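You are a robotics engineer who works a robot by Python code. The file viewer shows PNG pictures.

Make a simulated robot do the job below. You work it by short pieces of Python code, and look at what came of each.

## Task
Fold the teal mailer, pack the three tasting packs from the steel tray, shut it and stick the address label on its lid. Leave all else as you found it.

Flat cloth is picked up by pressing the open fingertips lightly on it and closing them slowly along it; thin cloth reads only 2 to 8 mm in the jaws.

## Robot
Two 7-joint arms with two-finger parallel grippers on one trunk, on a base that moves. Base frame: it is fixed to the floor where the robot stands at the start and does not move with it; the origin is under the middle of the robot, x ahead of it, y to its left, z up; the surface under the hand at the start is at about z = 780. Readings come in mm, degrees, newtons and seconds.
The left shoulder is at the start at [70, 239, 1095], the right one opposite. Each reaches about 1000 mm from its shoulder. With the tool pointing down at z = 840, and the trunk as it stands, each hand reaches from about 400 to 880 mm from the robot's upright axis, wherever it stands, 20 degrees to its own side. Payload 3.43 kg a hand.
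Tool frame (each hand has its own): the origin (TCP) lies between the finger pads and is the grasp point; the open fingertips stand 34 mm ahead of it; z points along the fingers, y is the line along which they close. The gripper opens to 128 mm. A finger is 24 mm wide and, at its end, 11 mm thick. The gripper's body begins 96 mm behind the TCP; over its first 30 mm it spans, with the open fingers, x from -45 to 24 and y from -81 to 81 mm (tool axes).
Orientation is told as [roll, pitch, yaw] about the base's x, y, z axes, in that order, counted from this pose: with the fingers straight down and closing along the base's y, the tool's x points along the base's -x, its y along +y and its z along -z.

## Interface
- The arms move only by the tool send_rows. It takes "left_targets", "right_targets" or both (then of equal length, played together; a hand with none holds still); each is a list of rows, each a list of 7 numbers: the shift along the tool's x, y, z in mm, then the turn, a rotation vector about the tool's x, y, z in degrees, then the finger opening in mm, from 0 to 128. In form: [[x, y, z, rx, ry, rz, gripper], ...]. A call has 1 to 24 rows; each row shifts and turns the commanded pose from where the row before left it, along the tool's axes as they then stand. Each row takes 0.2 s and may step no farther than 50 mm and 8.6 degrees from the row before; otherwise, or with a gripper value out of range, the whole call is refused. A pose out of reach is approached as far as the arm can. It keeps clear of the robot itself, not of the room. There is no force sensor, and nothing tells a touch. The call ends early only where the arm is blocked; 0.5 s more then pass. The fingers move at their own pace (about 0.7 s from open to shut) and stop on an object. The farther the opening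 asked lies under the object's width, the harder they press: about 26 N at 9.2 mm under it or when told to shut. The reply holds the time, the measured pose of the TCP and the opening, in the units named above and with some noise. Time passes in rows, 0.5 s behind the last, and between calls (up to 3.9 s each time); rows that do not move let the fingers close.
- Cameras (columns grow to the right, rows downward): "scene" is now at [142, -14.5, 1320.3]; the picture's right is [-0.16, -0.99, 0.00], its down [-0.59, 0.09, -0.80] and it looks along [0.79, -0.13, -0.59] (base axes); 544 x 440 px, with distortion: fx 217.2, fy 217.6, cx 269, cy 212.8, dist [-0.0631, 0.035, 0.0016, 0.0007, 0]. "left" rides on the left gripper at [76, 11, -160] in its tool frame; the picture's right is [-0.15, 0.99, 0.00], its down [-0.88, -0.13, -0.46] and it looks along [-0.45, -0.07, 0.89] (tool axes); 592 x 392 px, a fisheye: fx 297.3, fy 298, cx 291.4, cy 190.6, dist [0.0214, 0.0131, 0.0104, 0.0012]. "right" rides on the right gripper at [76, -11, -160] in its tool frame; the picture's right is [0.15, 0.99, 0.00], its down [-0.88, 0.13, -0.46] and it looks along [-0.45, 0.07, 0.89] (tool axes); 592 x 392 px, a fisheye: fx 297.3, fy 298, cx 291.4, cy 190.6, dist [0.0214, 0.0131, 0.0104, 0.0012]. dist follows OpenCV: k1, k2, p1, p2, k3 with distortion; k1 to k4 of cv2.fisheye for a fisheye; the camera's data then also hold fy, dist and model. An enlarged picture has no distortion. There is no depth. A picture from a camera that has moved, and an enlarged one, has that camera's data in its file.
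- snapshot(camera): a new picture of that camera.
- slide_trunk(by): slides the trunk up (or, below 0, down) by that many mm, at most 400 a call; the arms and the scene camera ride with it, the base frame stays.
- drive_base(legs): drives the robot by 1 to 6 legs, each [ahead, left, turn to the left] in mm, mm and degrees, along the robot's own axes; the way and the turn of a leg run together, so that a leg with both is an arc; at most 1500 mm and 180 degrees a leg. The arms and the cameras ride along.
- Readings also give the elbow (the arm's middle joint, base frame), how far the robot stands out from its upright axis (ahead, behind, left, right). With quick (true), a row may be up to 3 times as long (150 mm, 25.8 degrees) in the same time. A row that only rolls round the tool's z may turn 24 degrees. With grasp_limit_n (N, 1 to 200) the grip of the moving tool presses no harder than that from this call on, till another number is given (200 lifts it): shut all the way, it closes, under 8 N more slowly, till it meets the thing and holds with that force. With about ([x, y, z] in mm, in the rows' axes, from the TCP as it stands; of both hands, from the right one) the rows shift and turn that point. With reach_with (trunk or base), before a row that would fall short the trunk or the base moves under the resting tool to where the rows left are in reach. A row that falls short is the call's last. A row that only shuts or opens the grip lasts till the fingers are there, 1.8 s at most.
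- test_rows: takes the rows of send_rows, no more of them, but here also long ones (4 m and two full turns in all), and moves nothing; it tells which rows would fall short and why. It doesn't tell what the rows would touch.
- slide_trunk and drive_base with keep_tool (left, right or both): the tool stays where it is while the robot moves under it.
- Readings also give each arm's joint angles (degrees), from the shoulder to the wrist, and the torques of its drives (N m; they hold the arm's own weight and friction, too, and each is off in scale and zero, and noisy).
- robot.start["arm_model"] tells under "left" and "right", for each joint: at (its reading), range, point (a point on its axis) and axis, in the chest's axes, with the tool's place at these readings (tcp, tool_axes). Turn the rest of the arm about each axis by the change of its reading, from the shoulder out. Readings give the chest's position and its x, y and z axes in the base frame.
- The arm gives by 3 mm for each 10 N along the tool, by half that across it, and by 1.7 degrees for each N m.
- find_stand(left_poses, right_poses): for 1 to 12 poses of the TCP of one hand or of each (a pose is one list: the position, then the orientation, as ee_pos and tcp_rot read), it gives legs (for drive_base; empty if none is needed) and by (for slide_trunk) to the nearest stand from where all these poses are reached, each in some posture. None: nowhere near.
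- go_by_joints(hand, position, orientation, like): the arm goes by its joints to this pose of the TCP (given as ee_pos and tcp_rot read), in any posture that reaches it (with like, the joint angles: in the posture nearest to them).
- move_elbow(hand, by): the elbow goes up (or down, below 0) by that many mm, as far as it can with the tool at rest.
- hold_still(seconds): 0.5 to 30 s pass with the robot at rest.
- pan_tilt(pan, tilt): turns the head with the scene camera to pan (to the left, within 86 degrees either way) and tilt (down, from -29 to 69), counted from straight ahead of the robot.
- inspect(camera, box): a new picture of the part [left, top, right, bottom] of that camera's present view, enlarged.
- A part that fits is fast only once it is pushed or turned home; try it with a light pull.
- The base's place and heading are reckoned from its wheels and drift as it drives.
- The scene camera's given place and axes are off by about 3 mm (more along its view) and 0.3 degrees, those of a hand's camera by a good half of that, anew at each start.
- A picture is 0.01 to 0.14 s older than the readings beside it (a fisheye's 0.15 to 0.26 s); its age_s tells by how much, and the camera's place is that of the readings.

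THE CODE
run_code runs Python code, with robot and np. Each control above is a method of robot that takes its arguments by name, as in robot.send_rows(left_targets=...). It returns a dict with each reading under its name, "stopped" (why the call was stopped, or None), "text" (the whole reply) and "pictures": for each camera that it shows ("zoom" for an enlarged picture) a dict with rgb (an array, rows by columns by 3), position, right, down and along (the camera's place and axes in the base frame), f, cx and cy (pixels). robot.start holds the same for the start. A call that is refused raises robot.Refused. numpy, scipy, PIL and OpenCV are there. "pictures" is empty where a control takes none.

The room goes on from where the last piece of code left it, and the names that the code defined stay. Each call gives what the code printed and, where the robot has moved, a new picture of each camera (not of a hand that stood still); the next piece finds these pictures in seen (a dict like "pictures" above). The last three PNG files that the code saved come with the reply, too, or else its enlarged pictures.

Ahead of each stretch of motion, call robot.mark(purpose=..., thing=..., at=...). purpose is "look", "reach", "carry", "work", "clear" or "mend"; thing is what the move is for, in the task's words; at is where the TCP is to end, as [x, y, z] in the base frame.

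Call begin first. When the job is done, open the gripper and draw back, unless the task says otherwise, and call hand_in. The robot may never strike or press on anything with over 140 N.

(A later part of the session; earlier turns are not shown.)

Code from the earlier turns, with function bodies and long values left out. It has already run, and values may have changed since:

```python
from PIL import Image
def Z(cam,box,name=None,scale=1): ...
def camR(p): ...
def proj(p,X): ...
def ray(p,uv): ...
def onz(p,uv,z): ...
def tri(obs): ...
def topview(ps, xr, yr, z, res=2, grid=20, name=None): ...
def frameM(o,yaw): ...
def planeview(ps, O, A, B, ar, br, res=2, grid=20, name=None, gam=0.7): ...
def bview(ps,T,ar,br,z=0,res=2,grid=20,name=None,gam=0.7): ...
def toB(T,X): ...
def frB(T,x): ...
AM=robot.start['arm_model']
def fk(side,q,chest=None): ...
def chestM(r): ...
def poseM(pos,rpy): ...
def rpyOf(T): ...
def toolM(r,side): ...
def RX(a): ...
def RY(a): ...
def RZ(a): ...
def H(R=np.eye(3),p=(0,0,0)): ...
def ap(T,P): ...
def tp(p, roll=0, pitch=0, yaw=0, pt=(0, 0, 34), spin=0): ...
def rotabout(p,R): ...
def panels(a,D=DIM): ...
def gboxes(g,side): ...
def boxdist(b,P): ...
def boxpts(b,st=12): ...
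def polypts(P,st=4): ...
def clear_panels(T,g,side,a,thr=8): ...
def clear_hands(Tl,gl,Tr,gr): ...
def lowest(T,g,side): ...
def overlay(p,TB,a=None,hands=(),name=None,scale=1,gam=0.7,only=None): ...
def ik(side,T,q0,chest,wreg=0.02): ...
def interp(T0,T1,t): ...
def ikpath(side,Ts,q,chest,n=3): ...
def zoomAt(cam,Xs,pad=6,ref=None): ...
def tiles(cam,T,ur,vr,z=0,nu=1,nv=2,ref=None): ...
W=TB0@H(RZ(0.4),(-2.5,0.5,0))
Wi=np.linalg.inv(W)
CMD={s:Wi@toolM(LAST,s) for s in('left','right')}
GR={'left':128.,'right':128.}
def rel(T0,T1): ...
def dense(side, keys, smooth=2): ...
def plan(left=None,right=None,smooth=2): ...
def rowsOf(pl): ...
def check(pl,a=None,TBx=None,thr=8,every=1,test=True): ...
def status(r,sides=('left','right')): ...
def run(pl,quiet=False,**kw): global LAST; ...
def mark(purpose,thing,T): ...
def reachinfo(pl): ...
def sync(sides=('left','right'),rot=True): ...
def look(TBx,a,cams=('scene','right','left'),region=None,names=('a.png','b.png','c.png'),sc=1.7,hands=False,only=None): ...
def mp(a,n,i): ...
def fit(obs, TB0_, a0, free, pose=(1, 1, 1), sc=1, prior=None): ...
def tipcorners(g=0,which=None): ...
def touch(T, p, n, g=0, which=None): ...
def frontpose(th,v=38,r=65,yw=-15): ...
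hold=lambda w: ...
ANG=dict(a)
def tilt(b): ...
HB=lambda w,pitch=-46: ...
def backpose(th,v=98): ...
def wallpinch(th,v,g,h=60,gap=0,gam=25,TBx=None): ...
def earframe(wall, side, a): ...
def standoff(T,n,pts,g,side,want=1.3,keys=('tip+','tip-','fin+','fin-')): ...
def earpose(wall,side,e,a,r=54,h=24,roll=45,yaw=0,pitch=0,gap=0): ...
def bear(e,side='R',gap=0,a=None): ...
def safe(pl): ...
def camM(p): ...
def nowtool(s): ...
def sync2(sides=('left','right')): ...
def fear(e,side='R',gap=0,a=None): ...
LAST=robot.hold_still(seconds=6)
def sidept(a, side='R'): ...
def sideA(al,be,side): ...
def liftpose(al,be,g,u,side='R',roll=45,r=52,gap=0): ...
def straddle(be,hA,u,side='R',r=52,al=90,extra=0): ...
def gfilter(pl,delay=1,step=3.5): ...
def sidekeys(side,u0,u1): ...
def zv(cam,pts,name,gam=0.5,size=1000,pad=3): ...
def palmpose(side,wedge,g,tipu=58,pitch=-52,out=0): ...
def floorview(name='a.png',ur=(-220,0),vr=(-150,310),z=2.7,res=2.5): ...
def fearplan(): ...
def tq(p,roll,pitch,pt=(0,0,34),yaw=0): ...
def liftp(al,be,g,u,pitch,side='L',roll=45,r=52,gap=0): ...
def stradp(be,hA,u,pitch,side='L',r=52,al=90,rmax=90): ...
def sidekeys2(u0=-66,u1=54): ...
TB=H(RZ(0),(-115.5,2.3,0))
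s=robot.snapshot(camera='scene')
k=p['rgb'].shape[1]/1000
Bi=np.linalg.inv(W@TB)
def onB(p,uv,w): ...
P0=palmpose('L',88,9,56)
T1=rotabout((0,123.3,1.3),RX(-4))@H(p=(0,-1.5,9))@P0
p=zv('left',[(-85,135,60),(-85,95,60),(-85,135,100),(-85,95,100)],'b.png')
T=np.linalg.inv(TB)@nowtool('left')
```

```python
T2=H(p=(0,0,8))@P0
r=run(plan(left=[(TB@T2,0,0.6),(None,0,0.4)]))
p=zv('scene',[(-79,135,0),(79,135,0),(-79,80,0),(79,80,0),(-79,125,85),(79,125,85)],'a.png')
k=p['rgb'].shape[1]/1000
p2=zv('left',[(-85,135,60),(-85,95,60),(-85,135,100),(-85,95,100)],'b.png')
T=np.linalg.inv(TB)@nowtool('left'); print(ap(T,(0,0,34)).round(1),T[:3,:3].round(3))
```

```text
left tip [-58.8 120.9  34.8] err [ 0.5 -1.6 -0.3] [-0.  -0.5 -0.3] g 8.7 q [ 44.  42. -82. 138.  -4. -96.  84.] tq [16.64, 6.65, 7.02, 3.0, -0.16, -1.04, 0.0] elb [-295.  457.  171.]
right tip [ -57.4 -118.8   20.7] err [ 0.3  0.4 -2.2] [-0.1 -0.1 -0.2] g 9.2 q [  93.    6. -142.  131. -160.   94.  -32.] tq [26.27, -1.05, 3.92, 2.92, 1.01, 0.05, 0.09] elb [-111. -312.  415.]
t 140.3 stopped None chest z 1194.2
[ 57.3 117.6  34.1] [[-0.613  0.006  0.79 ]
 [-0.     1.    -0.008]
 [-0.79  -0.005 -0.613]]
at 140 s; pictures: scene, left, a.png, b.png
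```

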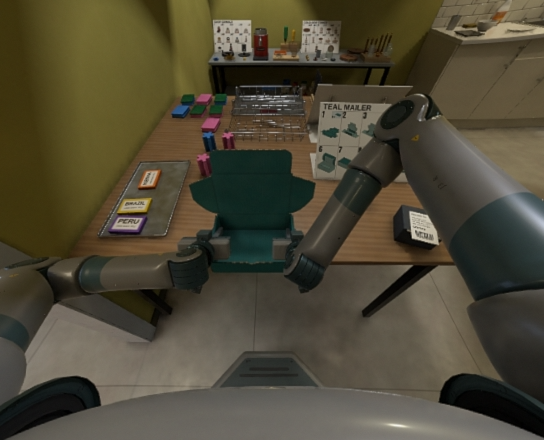

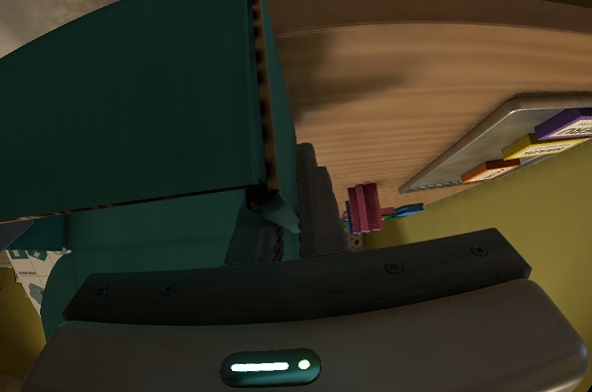

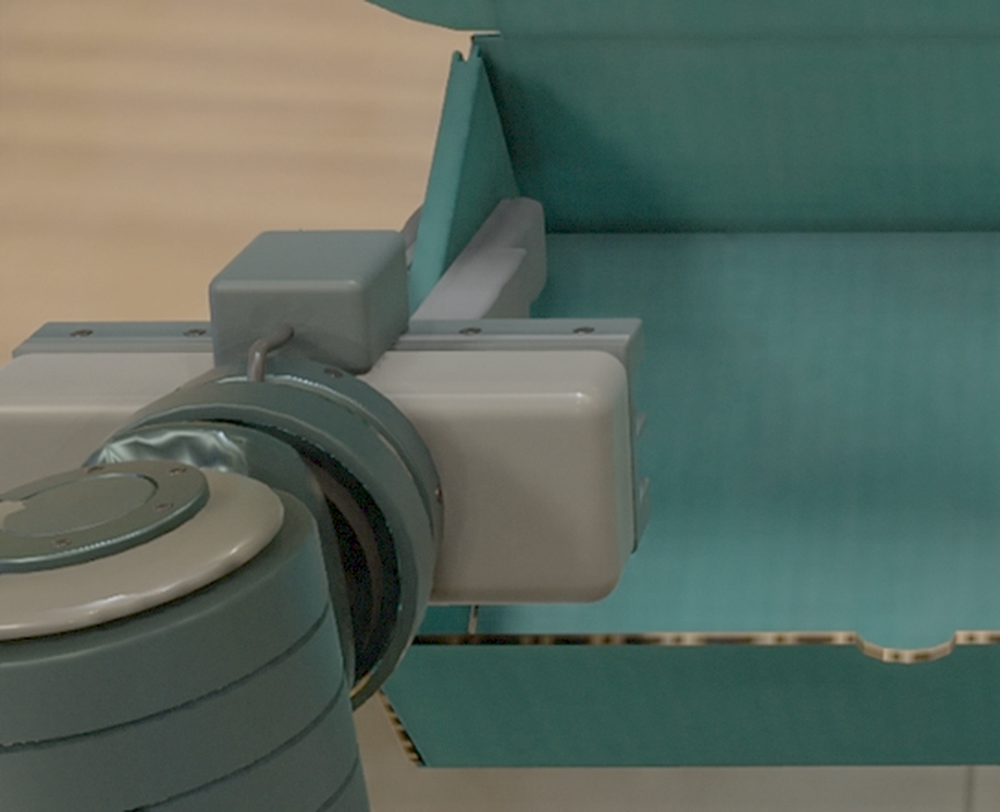

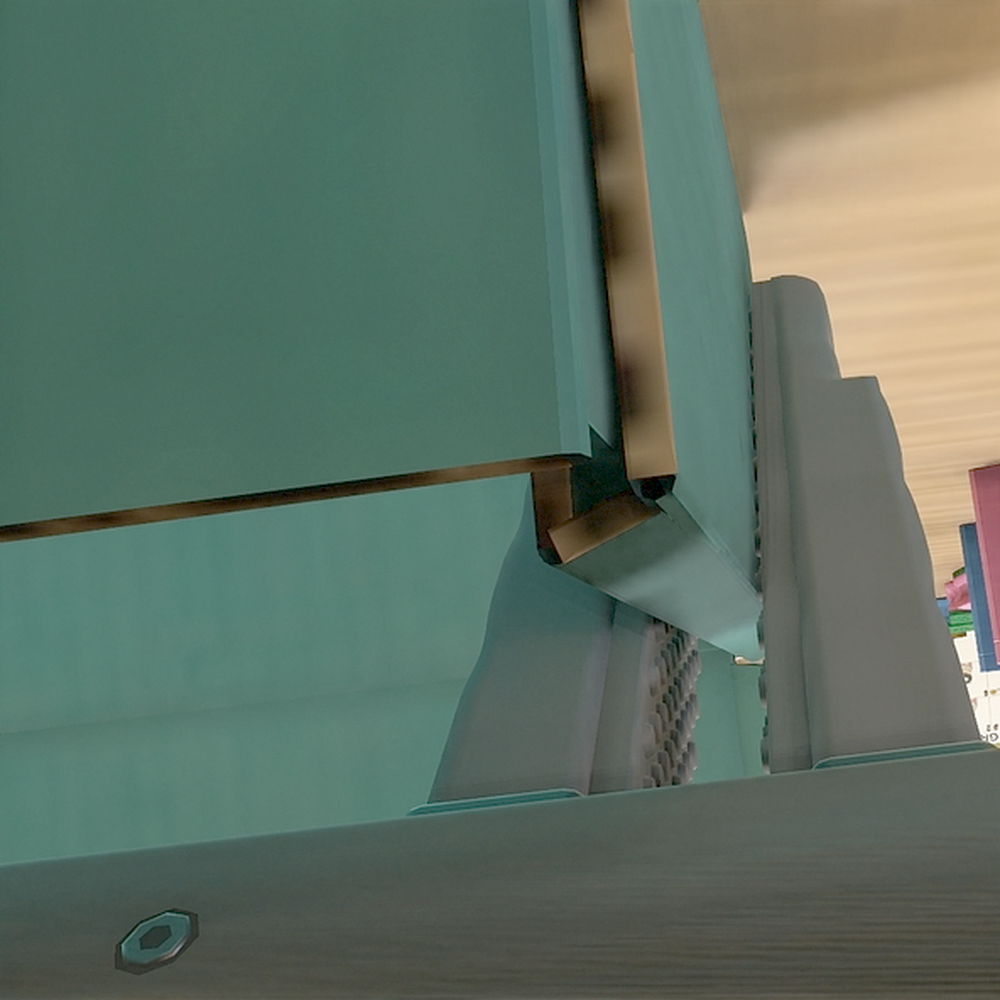

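```python
DU=105
mv=H(p=(DU,0,0))
def ease(Ta,Tb,g,sec,n=6):
    return [(interp(Ta,Tb,0.5-0.5*np.cos(np.pi*(i+1)/n)),g,sec/n) for i in range(n)]
pl=plan(left=ease(CMD['left'],mv@CMD['left'],0,1.4),right=ease(CMD['right'],mv@CMD['right'],GR['right'],1.4))
print(GR); check(pl); reachinfo(pl)
C=Wi@chestM(LAST)
ikpath('right',[('end',pl['right'][-1][0])],np.array(LAST['right_joint angles']),C); ikpath('left',[('end',pl['left'][-1][0])],np.array(LAST['left_joint angles']),C)
ref=robot.snapshot(camera='scene')['pictures']['scene']
S=tiles('scene',W,(-160,340),(-300,600),z=0,nv=3,ref=ref); bview(S,W,(-160,340),(-300,600),0,1.3,50,'a.png')
```

```text
{'left': 0.0, 'right': 0.0}
left rows 7 max step 22.5 max turn 0.0
right rows 7 max step 22.5 max turn 0.0
hands (107.4, 'body', 'body', 0)
every row is in reach
left shoulder-wrist 354.0 434.0
right shoulder-wrist 392.0 466.0
right end [  98.    9. -142.  116. -159.   74.  -40.] err 0.0 elbow [-116. -331.  448.]
left end [ 50.  40. -78. 122.   6. -83.  80.] err 0.0 elbow [-261.  448.  196.]
at 140 s; pictures: scene, a.png
```

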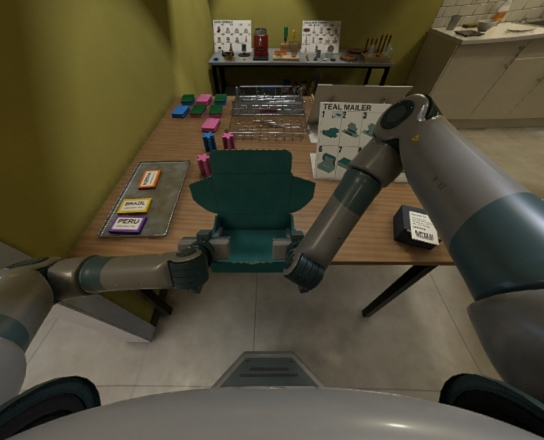

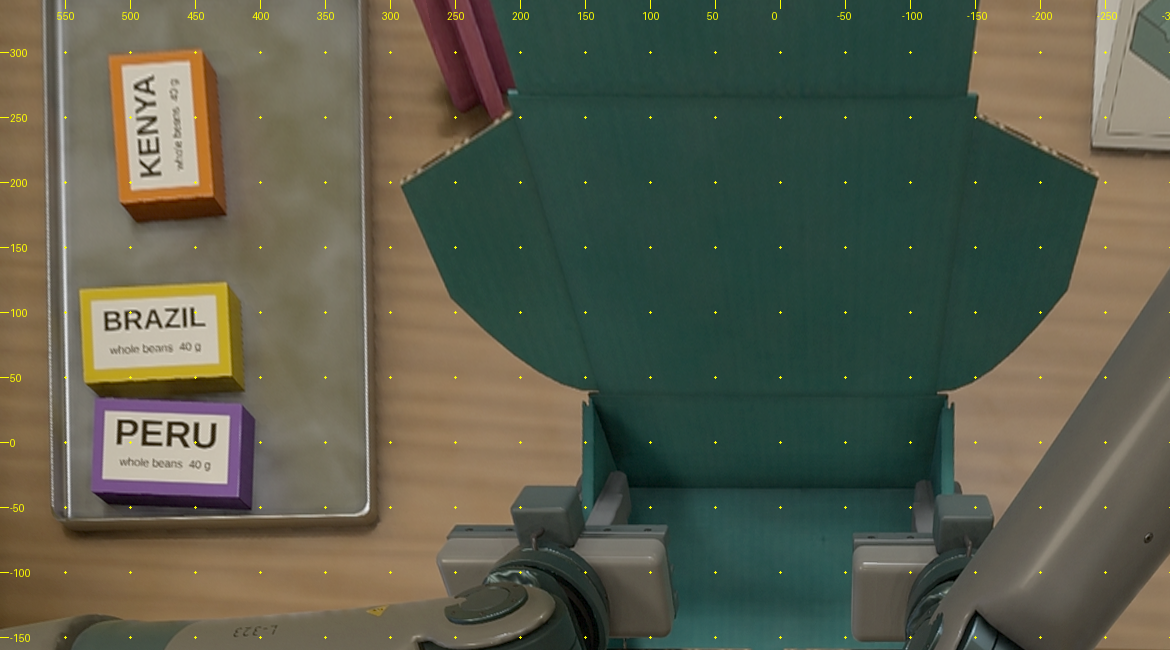

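```python
mark('carry','mailer, back onto the table',pl['left'][-1][0])
r=run(pl)
TB=mv@TB
Pa=palmpose('L',88,9,56); edge=ap(Pa,(24,0,-96)); print(edge)
Pb=H(p=(0,-1,-16))@rotabout(edge,RY(1.8))@Pa
Pc=H(p=(0,-1,-30))@rotabout(edge,RY(3.5))@Pa
mark('work','left side wall tabs of the mailer',TB@H(p=(0,0,-6))@Pa)
pl=plan(left=[(None,0,0.2),(TB@H(p=(0,-1,0))@Pa,0,0.4),(TB@Pb,0,0.6),(TB@Pc,0,0.6),(None,0,0.2)])
r=run(pl,grasp_limit_n=11)
T=np.linalg.inv(TB)@nowtool('left'); print(ap(T,(0,0,34)).round(1),ap(T,(24,0,-96)).round(1),T[:3,:3].round(3))
p=zv('scene',[(-79,135,0),(79,135,0),(-79,80,0),(79,80,0),(-79,125,85),(79,125,85)],'a.png')
p2=zv('left',[(-85,135,60),(-85,95,60),(-85,135,100),(-85,95,100)],'b.png')
```

```text
left tip [ 47.4 120.6  33.4] err [ 1.8 -1.8 -1.6] [-0.1 -0.3 -0.7] g 8.6 q [ 50.  40. -78. 123.   6. -83.  80.] tq [20.83, 7.5, 10.56, 1.04, -1.17, -0.71, 0.04] elb [-261.  446.  197.]
right tip [  48.5 -120.6   20.3] err [ 1.3 -1.3 -2.4] [-0.1  0.3 -0.5] g 9.2 q [  92.   16. -133.  117. -160.   79.  -50.] tq [32.21, -2.67, 8.79, 1.87, -0.89, 1.02, 0.04] elb [-118. -374.  405.]
t 142.2 stopped None chest z 1193.6
[-61.21727338 120.4         88.        ]
left tip [ 43.3 119.6  11.6] err [ 1.7 -1.7 21.7] [-0.4 -0.1 -0.7] g 9.4 q [ 50.  40. -78. 120.   9. -81.  79.] tq [-5.51, 6.8, -8.3, -9.28, 5.89, -1.02, -0.19] elb [-261.  443.  196.]
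right tip [  46.7 -122.4   22.1] err [-0.5 -3.  -0.7] [-0.2  0.2 -0.6] g 9.2 q [  92.   15. -133.  116. -160.   79.  -50.] tq [34.34, -2.53, 10.37, 1.85, -0.6, 0.43, -0.18] elb [-119. -374.  402.]
t 144.3 stopped None chest z 1194.3
[ 55.  115.4  11.9] [-58.1 117.2  80.4] [[-0.665  0.011  0.747]
 [ 0.     1.    -0.014]
 [-0.747 -0.009 -0.665]]
at 144 s; pictures: scene, right, left, a.png, b.png
```

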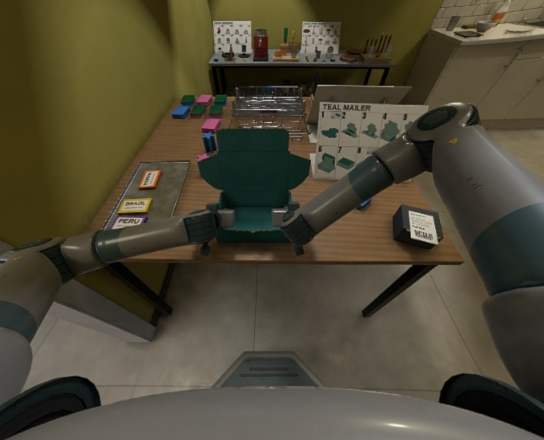

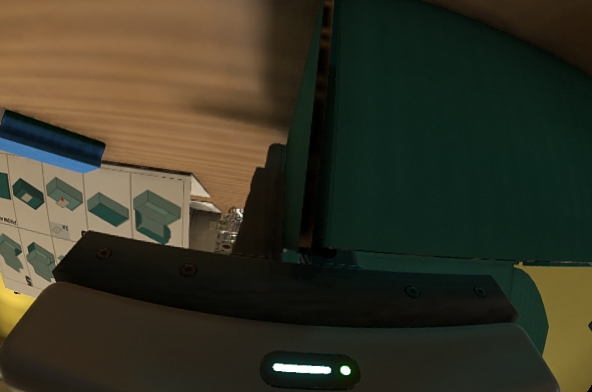

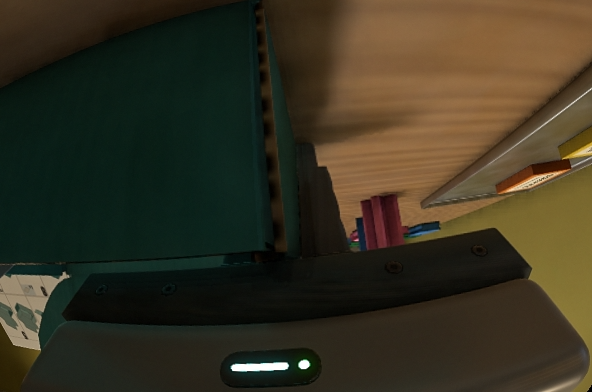

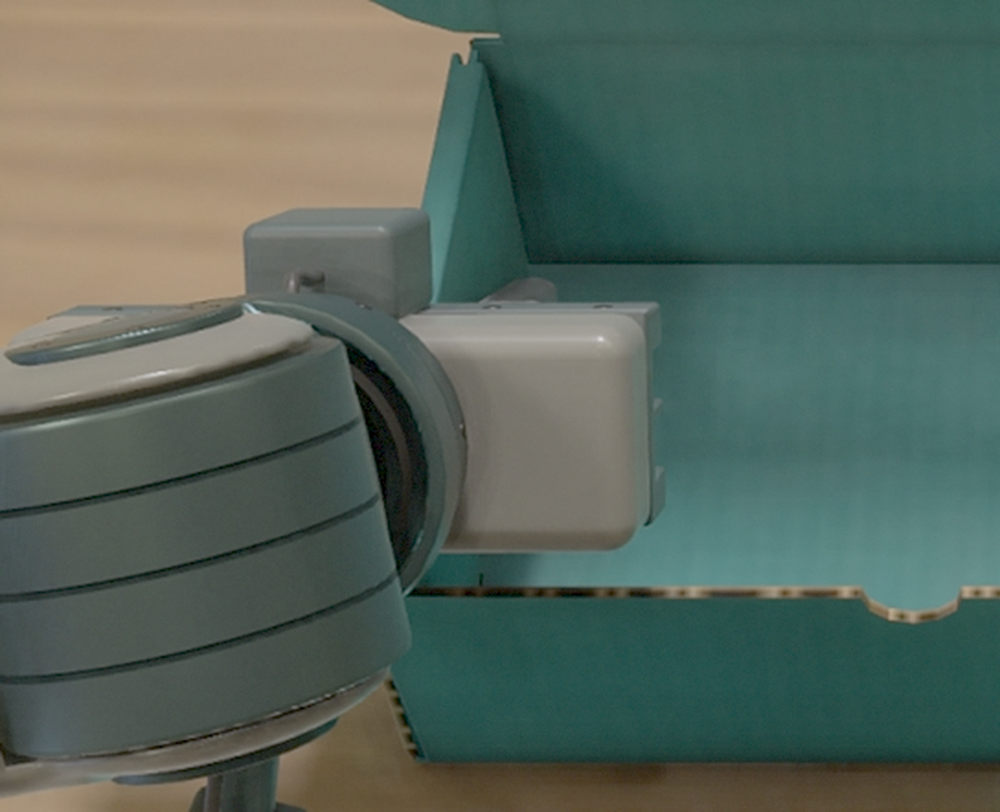

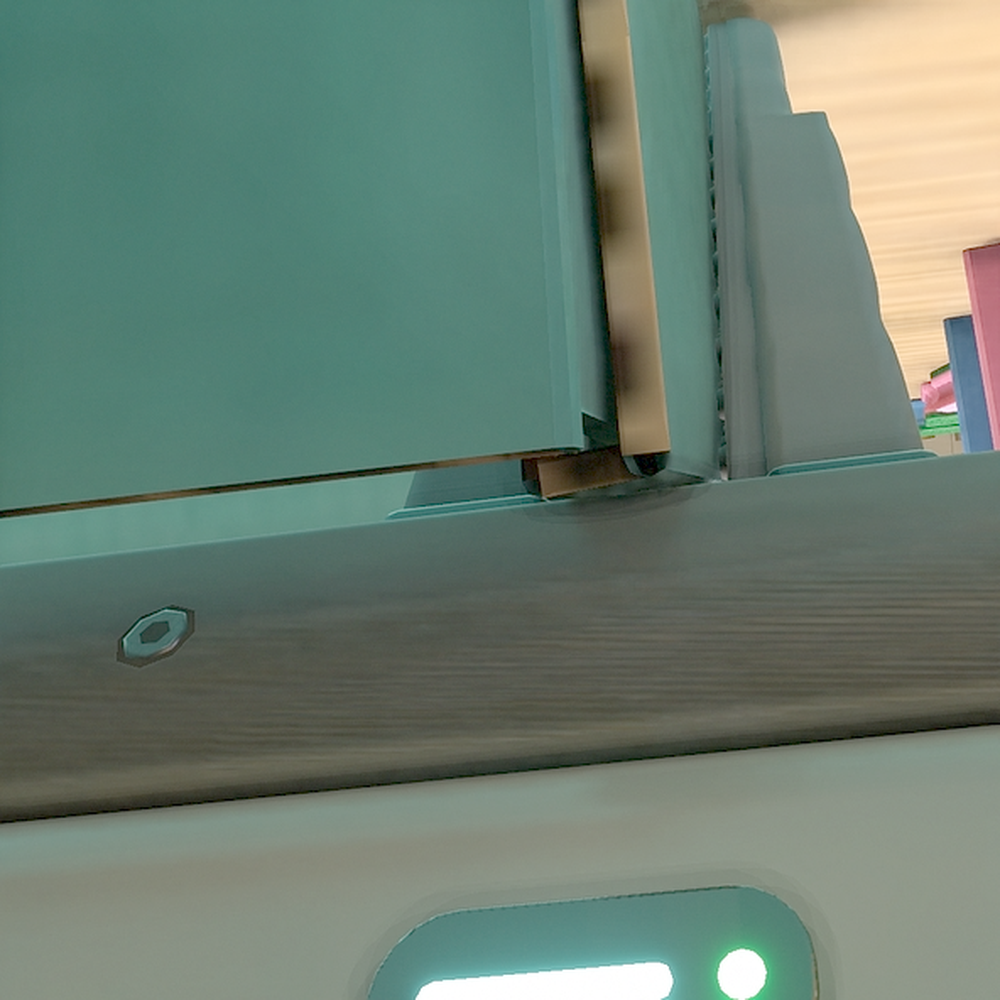

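```python
SP=S
bview(SP,W,(-70,120),(370,540),26,5.5,20,'a.png',gam=0.7)
bview(SP,W,(140,300),(380,540),26,5.5,20,'b.png',gam=0.7)
print([ (p['position'].round(1),p['rgb'].shape,round(p['f'])) for p in SP], ap(Wi,SP[0]['position']))
```

```text
[(array([ 218.9,  228.4, 1400.7]), (440, 544, 3), 217), (array([ 218.9,  228.4, 1400.7]), (442, 544, 3), 840), (array([ 218.9,  228.4, 1400.7]), (442, 544, 3), 842), (array([ 218.9,  228.4, 1400.7]), (442, 544, 3), 814)] [-476.1700123   -40.39287181  620.7       ]
at 144 s; pictures: a.png, b.png
```

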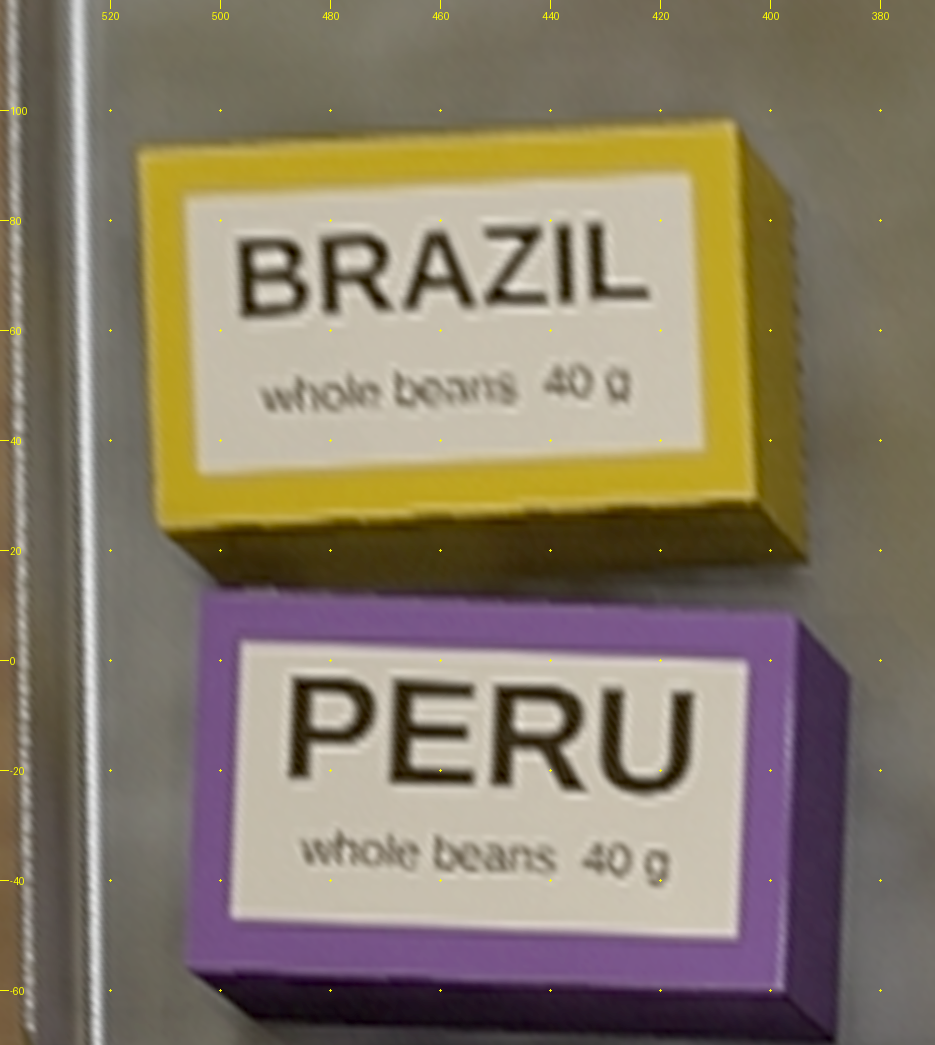

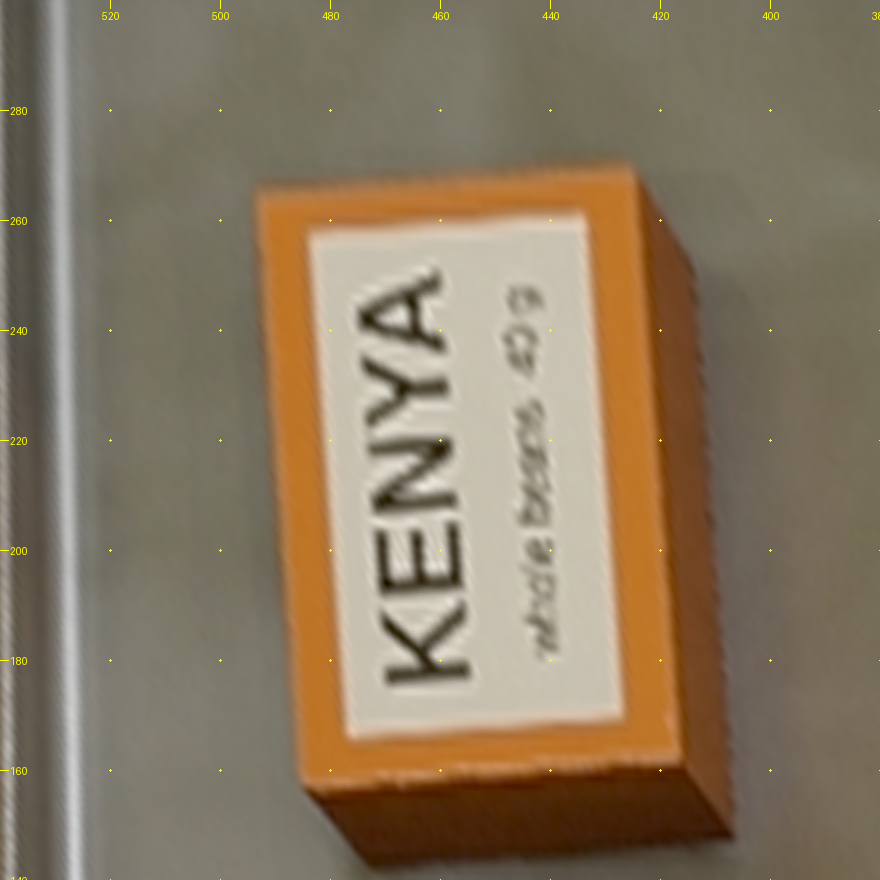

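```python
for nm in ('PK1','P1'):
    v=globals()[nm]; print(nm,type(v))
    vs=v if isinstance(v,list) else ([v] if 'rgb' in v else list(v.values()))
    for p in vs: print('  ',p['rgb'].shape,ap(Wi,p['position']).round(),round(p['f']))
pz=zv('left',[ap(np.linalg.inv(TB),x) for x in [(160,415,0),(270,420,30),(160,490,30),(270,495,0),(90,400,30),(90,400,0)]],'a.png',gam=0.7)
print(ap(Wi,pz['position']),pz['rgb'].shape)
```

```text
PK1 <class 'dict'>
   (592, 592, 3) [-89. 118. 510.] 784
   (442, 544, 3) [-541.  -42.  620.] 1244
P1 <class 'dict'>
   (440, 544, 3) [-541.  -42.  620.] 217
   (392, 592, 3) [-297. -313.  494.] 297
   (392, 592, 3) [-89. 118. 510.] 297
[-151.68034471  133.10818187   83.        ] (592, 592, 3)
at 144 s; pictures: a.png
```

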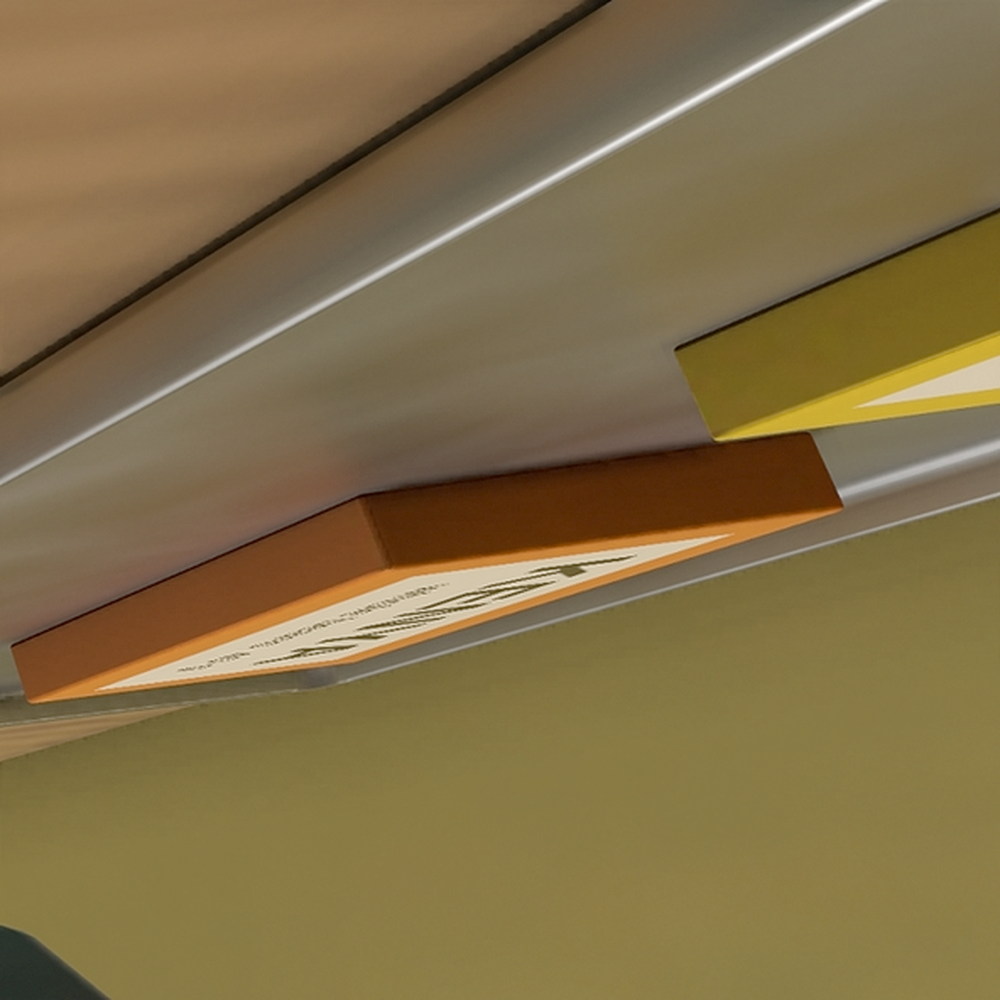

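```python
k=592/1000
cam0=ap(Wi,SP[0]['position'])
def tri2(Pw,p,uv):
    # Pw: apparent point (W) as seen from cam0; p,uv: second view
    o1=cam0; d1=np.array(Pw,float)-o1; d1/=np.linalg.norm(d1)
    o2=ap(Wi,p['position']); d2=Wi[:3,:3]@ray(p,uv)
    A=np.stack([d1,-d2],1); t=np.linalg.lstsq(A,o2-o1,rcond=None)[0]
    X1=o1+t[0]*d1; X2=o2+t[1]*d2; return ((X1+X2)/2).round(1),round(float(np.linalg.norm(X1-X2)),1)
ab=lambda x,y:(120-y/5.5,540-x/5.5,26); bb=lambda x,y:(300-y/5.5,540-x/5.5,26)
for nm,Pw,uv in (('K top fr',bb(684,763),(388,569)),('K bot fr',bb(734,838),(362,495)),('K top fl',bb(303,790),(843,508)),('K top br',bb(635,165),(30,703)),('K top bl',bb(255,187),(355,663)),('B top br',ab(736,120),(716,441)),('B bot br',ab(792,195),(675,348))):
    print(nm,tri2(Pw,pz,np.array(uv)*k))
```

```text
K top fr (array([169. , 419.5,  19.9]), 2.8)
K bot fr (array([170.5, 421.2,   5.4]), 2.8)
K top fl (array([164.8, 489.9,  19.6]), 3.2)
K top br (array([277.4, 427.9,  20.7]), 2.2)
K top bl (array([273.5, 497.6,  20.8]), 2.4)
B top br (array([105.2, 410.4,  19.7]), 2.0)
B bot br (array([105.5, 410.9,   5. ]), 2.3)
at 144 s; pictures: none, as the robot has not moved
```

```python
VV=np.array([0,1.,0])
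def lidframe(B,psi):
    b=np.radians(B); p=np.radians(psi)
    return np.array([79.3+78*np.cos(b),0,1.3+78*np.sin(b)]),np.array([-np.cos(p),0,np.sin(p)]),np.array([-np.sin(p),0,-np.cos(p)])
def lidang(B,psi): return {'B':B,'lid':180-psi-B}
def flappose(side,phi,psi,B,al,st,dt,back=0,flip=1,off=0):
    t=1 if side=='L' else -1; Hh,s,d=lidframe(B,psi); f=np.radians(phi); a=np.radians(al)
    e=t*VV*np.cos(f)+d*np.sin(f); m=-t*VV*np.sin(f)+d*np.cos(f)
    z=-np.cos(a)*s-np.sin(a)*e; x=flip*(np.cos(a)*e-np.sin(a)*s); R=np.stack([x,np.cross(z,x),z],1)
    P=Hh+t*113*VV+st*s+dt*e-back*z+off*m
    return H(R,P-34*z)
def tuckstrad(psi,B,T,v,r=45,sl=110,roll=25,side='R'):
    # front fingertip on the tuck at r, rear fingertip on the lid at sl
    Hh,s,d=lidframe(B,psi); a=np.radians(T); e=s*np.cos(a)+d*np.sin(a); n=s*np.sin(a)-d*np.cos(a)
    A=Hh+155*s+r*e+1.35*n+v*VV; Bq=Hh+sl*s-1.35*d+v*VV
    y=(Bq-A); g=np.linalg.norm(y); return (A+Bq)/2,y/g,g
def stradT(M,y,roll=25,side='R'):
    t=1 if side=='L' else -1; z0=np.array([y[2],0,-y[0]]); z=z0*np.cos(np.radians(roll))-t*VV*np.sin(np.radians(roll))
    x=t*VV*np.cos(np.radians(roll))+z0*np.sin(np.radians(roll)); R=np.stack([x,np.cross(z,x),z],1)
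    return H(R,M-R@np.array([12 if roll>0 else 0,0,34]))
C=Wi@chestM(LAST)
qL=np.array(LAST['left_joint angles']); qR=np.array(LAST['right_joint angles'])
seqL=[('up',tp((30,122,110),0,-42)),('overPERU',tp((-18,456,90),0,0)),('PERU',tp((-18,456,7),0,0)),('box',tp((0,0,110),0,0)),('BR',tp((69,463,7),0,0,-90)),('box',tp((0,0,20),0,0,-90)),('KEN',tp((221,458,10),0,-20)),('box',tp((0,0,35),0,-20,-90)),
      ('flap0',TB@flappose('L',0,96,84,50,72,40)),('flap45',TB@flappose('L',45,96,84,50,72,40)),('flap92',TB@flappose('L',92,96,84,50,72,40)),('psi55',TB@flappose('L',92,55,90,50,72,40)),('lid',TB@tp((62,20,118),-35,0))]
ikpath('left',seqL,qL,C,n=5)
for al,st,dt in ((15,98,45),(30,88,43)):
    M,y,g=tuckstrad(55,90,106,0); M2,y2,g2=tuckstrad(18,90,106,0)
    seqR=[('up',tp((30,-122,110),0,-45)),('flap0',TB@flappose('R',0,96,84,al,st,dt)),('flap45',TB@flappose('R',45,96,84,al,st,dt)),('flap92',TB@flappose('R',92,96,84,al,st,dt)),('psi55',TB@flappose('R',92,55,90,al,st,dt)),
      ('tuck0',TB@stradT(M+np.array([0,0,95]),y)),('tuck106',TB@stradT(M,y)),('psi18',TB@stradT(M2,y2))]
    ikpath('right',seqR,qR,C,n=6)
print(AM['right']['range'])
```

```text
left up [ 60.  40. -72. 127.  29. -93.  76.] err 0.0 elbow [-229.  446.  251.]
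left overPERU [ 65.  64. -63.  91.  80. -95.  25.] err 0.0 elbow [-336.  569.  339.]
left PERU [ 59.  62. -66.  88.  76. -86.  24.] err 0.0 elbow [-337.  563.  310.]
left box [  73.   18.  -70.   93.   74. -105.   71.] err 0.0 elbow [-138.  299.  302.]
left BR [ 68.  52. -74.  66.  78. -84. -76.] err 0.0 elbow [-263.  512.  318.]
left box [ 69.  19. -78.  90.  70. -95. -21.] err 0.0 elbow [-148.  303.  273.]
left KEN [ 67.  39. -60.  45.  66. -67.   3.] err 0.0 elbow [-208.  442.  292.]
left box [ 64.  29. -71.  96.  77. -80. -28.] err 0.0 elbow [-183.  375.  254.]
left flap0 [ 62.  39. -50.  69. 110. -86. -64.] err 0.0 elbow [-220.  448.  273.]
left flap45 [ 52.  52. -50. 113.  71. -60.   7.] err 0.0 elbow [-303.  521.  258.]
left flap92 [  53.   32.  -54.  126.   25. -105.   65.] err 0.0 elbow [-226.  399.  201.]
left psi55 [ 31.  38. -75. 130. -43. -84.  82.] err 0.0 elbow [-345.  437.  115.]
left lid [ 59.  29. -50.  89.  85. -85.  48.] err 0.0 elbow [-196.  383.  236.]
right up [ 104.   19. -127.  123. -143.   73.  -58.] err 0.0 elbow [-139. -398.  495.]
right flap0 [ 125.   18. -147.  106.  -93.   22. -172.] err 98.0 elbow [-192. -400.  631.]
right flap45 [  87.   30.  -81.   91.  -91.   86. -164.] err 0.0 elbow [-158. -467.  402.]
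right flap92 [  90.   22.  -85.   94.  -98.   93. -107.] err 0.0 elbow [-136. -415.  417.]
right psi55 [  80.   25. -100.  133. -154.  102.  -72.] err 0.0 elbow [-149. -433.  341.]
right tuck0 [  93.   22.  -78.  106.  -90.   77. -172.] err 48.5 elbow [-137. -414.  443.]
right tuck106 [ 107.   21. -112.  109.  -90.   45. -172.] err 43.6 elbow [-148. -406.  523.]
right psi18 [ 102.   16. -125.  128. -151.   55. -138.] err 0.0 elbow [-131. -377.  484.]
right up [ 104.   19. -127.  123. -143.   73.  -58.] err 0.0 elbow [-139. -398.  495.]
right flap0 [ 121.   26. -147.  106.  -98.   10. -172.] err 93.5 elbow [-195. -454.  596.]
right flap45 [  93.   39.  -96.  103.  -93.   60. -158.] err 0.0 elbow [-191. -524.  434.]
right flap92 [  96.   24.  -98.  108. -110.   81.  -92.] err 0.0 elbow [-144. -431.  458.]
right psi55 [  95.   12. -131.  133. -164.  104.  -43.] err 0.0 elbow [-120. -347.  429.]
right tuck0 [ 135.    7. -147.  101. -164.  -30.  -85.] err 38.7 elbow [-222. -315.  697.]
right tuck106 [ 125.    7. -147.  103. -164.  -19.  -91.] err 38.3 elbow [-179. -319.  638.]
right psi18 [ 102.   16. -125.  128. -151.   55. -138.] err 0.0 elbow [-131. -377.  484.]
[[-66.0, 170.0], [-23.0, 147.0], [-147.0, 147.0], [2.0, 144.0], [-164.0, 164.0], [-115.0, 115.0], [-172.0, 172.0]]
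at 144 s; pictures: none, as the robot has not moved
```

```python
FLIP=H(RZ(180))
for al,st,dt in ((15,100,45),(30,90,43),(50,72,40)):
    M,y,g=tuckstrad(55,90,106,0); M2,y2,g2=tuckstrad(18,90,106,0)
    seqR=[('up',tp((30,-122,110),0,-45)),('mid',tp((50,-170,200),15,-15,-45)),('flap0',TB@flappose('R',0,96,84,al,st,dt,flip=-1)),('flap45',TB@flappose('R',45,96,84,al,st,dt,flip=-1)),('flap92',TB@flappose('R',92,96,84,al,st,dt,flip=-1)),('psi55',TB@flappose('R',92,55,90,al,st,dt,flip=-1)),
      ('tuck0',TB@stradT(M+np.array([0,0,95]),y)@FLIP),('tuck106',TB@stradT(M,y)@FLIP),('psi18',TB@stradT(M2,y2)@FLIP),('label',tp((-85,-525,75),0,-85,-20)),('stick',tp((-50,0,90),0,-75,0))]
    ikpath('right',seqR,qR,C,n=6); print()
```

```text
right up [ 104.   19. -127.  123. -143.   73.  -58.] err 0.0 elbow [-139. -398.  495.]
right mid [ 110.   30. -112.  108.  -98.   68.  -58.] err 0.0 elbow [-179. -471.  537.]
right flap0 [  99.   25. -104.   71.  -64.   77.  -48.] err 0.0 elbow [-148. -436.  471.]
right flap45 [ 108.   27. -113.   91.  -72.   64.   13.] err 0.0 elbow [-166. -453.  523.]
right flap92 [ 114.   17. -122.   94.  -76.   63.   71.] err 0.0 elbow [-157. -379.  573.]
right psi55 [ 106.   13. -129.  133. -145.   85.  137.] err 0.0 elbow [-133. -356.  514.]
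right tuck0 [ 112.   20. -107.   95.  -57.   57.  -25.] err 0.0 elbow [-160. -401.  565.]
right tuck106 [ 106.   19. -113.   97.  -64.   49.  -24.] err 0.0 elbow [-144. -397.  518.]
right psi18 [  94.   21. -116.  128. -148.   61.   31.] err 0.0 elbow [-133. -406.  432.]
right label [  91.   43. -147.  130. -164.  115.  -30.] err 97.4 elbow [-222. -563.  394.]
right stick [  93.  -17. -142.  120. -154.  112.  -23.] err 0.0 elbow [-138. -140.  414.]

right up [ 104.   19. -127.  123. -143.   73.  -58.] err 0.0 elbow [-139. -398.  495.]
right mid [ 110.   30. -112.  108.  -98.   68.  -58.] err 0.0 elbow [-179. -471.  537.]
right flap0 [ 93.  32. -99.  73. -57.  70. -54.] err 0.0 elbow [-165. -482.  433.]
right flap45 [ 106.   36. -114.  103.  -85.   48.   22.] err 0.0 elbow [-192. -510.  504.]
right flap92 [ 110.   21. -116.  108. -103.   66.   92.] err 0.0 elbow [-154. -406.  545.]
right psi55 [  94.   12. -130.  133. -164.  105.  137.] err 0.0 elbow [-120. -348.  428.]
right tuck0 [ 135.    7. -147.  101. -164.  -30.   95.] err 38.7 elbow [-222. -315.  697.]
right tuck106 [ 125.    7. -147.  103. -164.  -19.   89.] err 38.3 elbow [-179. -319.  638.]
right psi18 [  97.   19. -119.  128. -149.   59.   35.] err 0.0 elbow [-132. -396.  453.]
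right label [  91.   43. -147.  130. -164.  115.  -30.] err 97.4 elbow [-222. -563.  394.]
right stick [  93.  -17. -142.  120. -154.  112.  -23.] err 0.0 elbow [-138. -140.  414.]

right up [ 104.   19. -127.  123. -143.   73.  -58.] err 0.0 elbow [-139. -398.  495.]
right mid [ 110.   30. -112.  108.  -98.   68.  -58.] err 0.0 elbow [-179. -471.  537.]
right flap0 [ 82.  38. -91.  73. -46.  63. -68.] err 0.0 elbow [-191. -520.  367.]
right flap45 [  91.   47. -104.  114. -117.   35.   37.] err 0.0 elbow [-231. -574.  415.]
right flap92 [  85.   26.  -95.  120. -141.   92.   98.] err 0.0 elbow [-146. -439.  378.]
right psi55 [  95.   -4. -147.  124. -164.  115.  156.] err 18.3 elbow [-117. -237.  424.]
right tuck0 [ 79.  16. -57.  95. -90.  96. -14.] err 0.0 elbow [-129. -373.  353.]
right tuck106 [ 71.  18. -61.  97. -97.  91. -17.] err 0.0 elbow [-145. -385.  294.]
right psi18 [  58.   24.  -74.  128. -147.   84.   -6.] err 0.0 elbow [-197. -425.  208.]
right label [  91.   43. -147.  130. -164.  115.  -30.] err 97.4 elbow [-222. -563.  394.]
right stick [  93.  -17. -142.  120. -154.  112.  -23.] err 0.0 elbow [-138. -140.  414.]
at 144 s; pictures: none, as the robot has not moved
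```

```python
PACK={'PERU':(-18.6,456.2,-2.3),'BRAZIL':(67.5,464.7,2.8),'KENYA':(221.5,460.5,4.6)}
ANG.update(sideA(90,180,'L'))
Ln=H(p=(0,0,23))@CMD['left']
kl=[(Ln,30,0.4),(H(p=(-6,0,55))@Ln,30,0.35),(tp((25,135,122),0,-40),40,0.4),(tp((5,230,150),0,-25,-1),70,0.5),(tp((-10,380,135),0,-8,-2),110,0.7),(tp((-18.6,445,100),0,-1,-2.3),124,0.45),(tp((-18.6,456,70),0,0,-2.3),124,0.35)]
Rpre=TB@flappose('R',0,96,84,15,100,45,back=62,flip=-1)
kr=[(CMD['right'],30,0.4),(H(p=(-6,0,45))@CMD['right'],30,0.35),(tp((30,-130,118),0,-43,-5),30,0.4),(tp((25,-165,200),8,-24,-38),30,0.8),(H(p=(-35,0,12))@interp(tp((25,-165,200),8,-24,-38),Rpre,0.8),30,0.7),(Rpre,30,0.5)]
pl=plan(left=kl,right=kr)
pl['left'][0]=(pl['left'][0][0],30); pl['right'][0]=(pl['right'][0][0],30)
for s in pl:
    cur=None
    for i,(T,g) in enumerate(pl[s]):
        if cur is None or abs(g-cur)>=3.5: cur=g
        pl[s][i]=(T,cur)
print([round(g) for T,g in pl['left']])
check(pl,ANG,TB,thr=9); reachinfo(pl)
```

```text
[30, 30, 30, 30, 36, 42, 54, 66, 77, 88, 99, 110, 117, 123, 123, 123]
left rows 16 max step 42.3 max turn 5.9
right rows 16 max step 27.0 max turn 15.2
hands (106.4, 'body', 'body', 0)
  left 0 {'base': ('tip-', -3.7), 'FL': ('body', -6.0), 'L': ('body', -7.5), 'L1': ('body', -7.5), 'L2': ('body', -7.5)}
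  left 1 {'base': ('tip-', 5.4), 'FL': ('body', 5.4), 'L': ('body', 3.1), 'L1': ('body', 3.1), 'L2': ('body', 3.1)}
  right 0 {'FR': ('body', 5.6), 'R': ('body', 3.4), 'R1': ('body', 3.4), 'R2': ('body', 3.4)}
  right 1 {'R': ('body', 7.4), 'R1': ('body', 7.4), 'R2': ('body', 7.4)}
every row is in reach
left shoulder-wrist 406.0 586.0
right shoulder-wrist 437.0 671.0
at 144 s; pictures: scene
```

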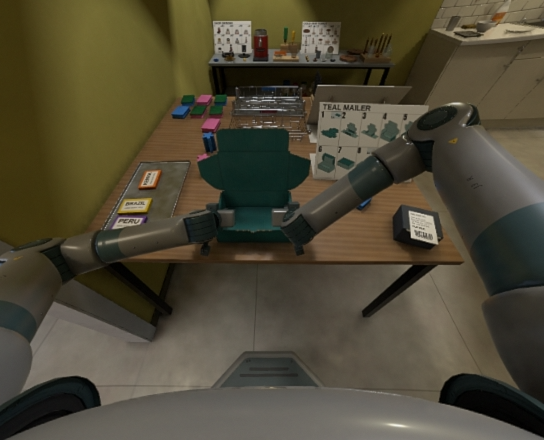

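```python
def via(Ta,Tb,pts,fr=None):
    # poses with the fingertip at the given points, turned evenly from Ta to Tb
    out=[]
    for i,p in enumerate(pts):
        R=interp(Ta,Tb,fr[i])[:3,:3]; out.append(H(R,np.array(p,float)-34*R[:,2]))
    return out
def gsteps(pl,step=3.5):
    for s in pl:
        cur=GR[s]; last=pl[s][-1][1]
        for i,(T,g) in enumerate(pl[s]):
            if abs(g-cur)>=step: cur=last if abs(g-last)<step else g
            pl[s][i]=(T,cur)
    return pl
Ra=H(p=(-6,0,45))@CMD['right']
v_=via(Ra,Rpre,[(30,-128,120),(28,-152,185),(52,-172,238)],[0.08,0.42,0.78])
kr=[(CMD['right'],30,0.3),(Ra,30,0.4),(v_[0],30,0.4),(v_[1],30,1.0),(v_[2],30,1.05),(Rpre,30,0.65)]
kl=[(Ln,30,0.4),(H(p=(-6,0,55))@Ln,30,0.4),(tp((25,135,122),0,-40),40,0.45),(tp((5,230,150),0,-25,-1),70,0.6),(tp((-10,380,135),0,-8,-2),110,0.85),(tp((-18.6,445,100),0,-1,-2.3),124,0.6),(tp((-18.6,456,70),0,0,-2.3),124,0.5)]
pl=plan(left=kl,right=kr)
for s in pl: pl[s][0]=(pl[s][0][0],30)
pl=gsteps(pl); print([round(g) for T,g in pl['left']])
check(pl,ANG,TB,thr=9)
rows=rowsOf(pl); assert max(np.linalg.norm(np.array(v)[:,3:6],axis=1).max() for v in rows.values())<8.6
mark('reach','Peru tasting pack',kl[-1][0])
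r=run(pl,grasp_limit_n=200)
o=look(TB,ANG,('scene',),[(u,v,w) for u in(-100,110) for v in(-190,190) for w in (0,310)],('a.png',))
p=zv('scene',[(-79,135,0),(79,135,0),(-79,60,0),(79,60,0),(-79,125,85),(79,125,85)],'b.png')
PL=zoomAt('left',ap(W,[(-80,380,0),(120,380,0),(-80,545,0),(120,545,0)]),ref=robot.snapshot(camera='left')['pictures']['left'])
bview(PL,W,(-80,120),(380,550),19,5,20,'c.png',gam=0.7)
```

```text
[30, 30, 30, 30, 34, 39, 48, 58, 68, 77, 86, 96, 105, 112, 117, 124, 124, 124, 124]
left rows 19 max step 35.4 max turn 5.0
right rows 19 max step 27.8 max turn 7.6
hands (106.4, 'body', 'body', 0)
  left 0 {'base': ('tip-', -3.7), 'FL': ('body', -5.8), 'L': ('body', -7.4), 'L1': ('body', -7.3), 'L2': ('body', -7.3)}
  left 1 {'base': ('tip-', 5.3), 'FL': ('body', 5.4), 'L': ('body', 3.1), 'L1': ('body', 3.1), 'L2': ('body', 3.1)}
  right 0 {'FR': ('body', 5.6), 'R': ('body', 3.4), 'R1': ('body', 3.4), 'R2': ('body', 3.4)}
  right 3 {'R1': ('tip+', 8.7), 'R2': ('tip+', 8.7)}
every row is in reach
left tip [-15.3 455.6  67.7] err [ 3.  -0.2 -2.3] [-0.3 -0.5  0.1] g 123.6 q [ 62.  65. -63.  93.  79. -92.  23.] tq [21.0, 8.45, 10.78, -0.12, -0.31, -0.09, -0.15] elb [-340.  570.  332.]
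right tip [  95.6 -173.2  237.4] err [ 1.9 -1.5 -0.4] [-0.  -0.1  0.2] g 30.1 q [101.  27. -97.  71. -65.  85. -47.] tq [42.2, -3.4, 13.15, -0.95, 0.33, -0.12, 0.06] elb [-149. -454.  488.]
t 149.1 stopped None chest z 1195.6
at 149 s; pictures: scene, right, left, a.png, b.png, c.png
```

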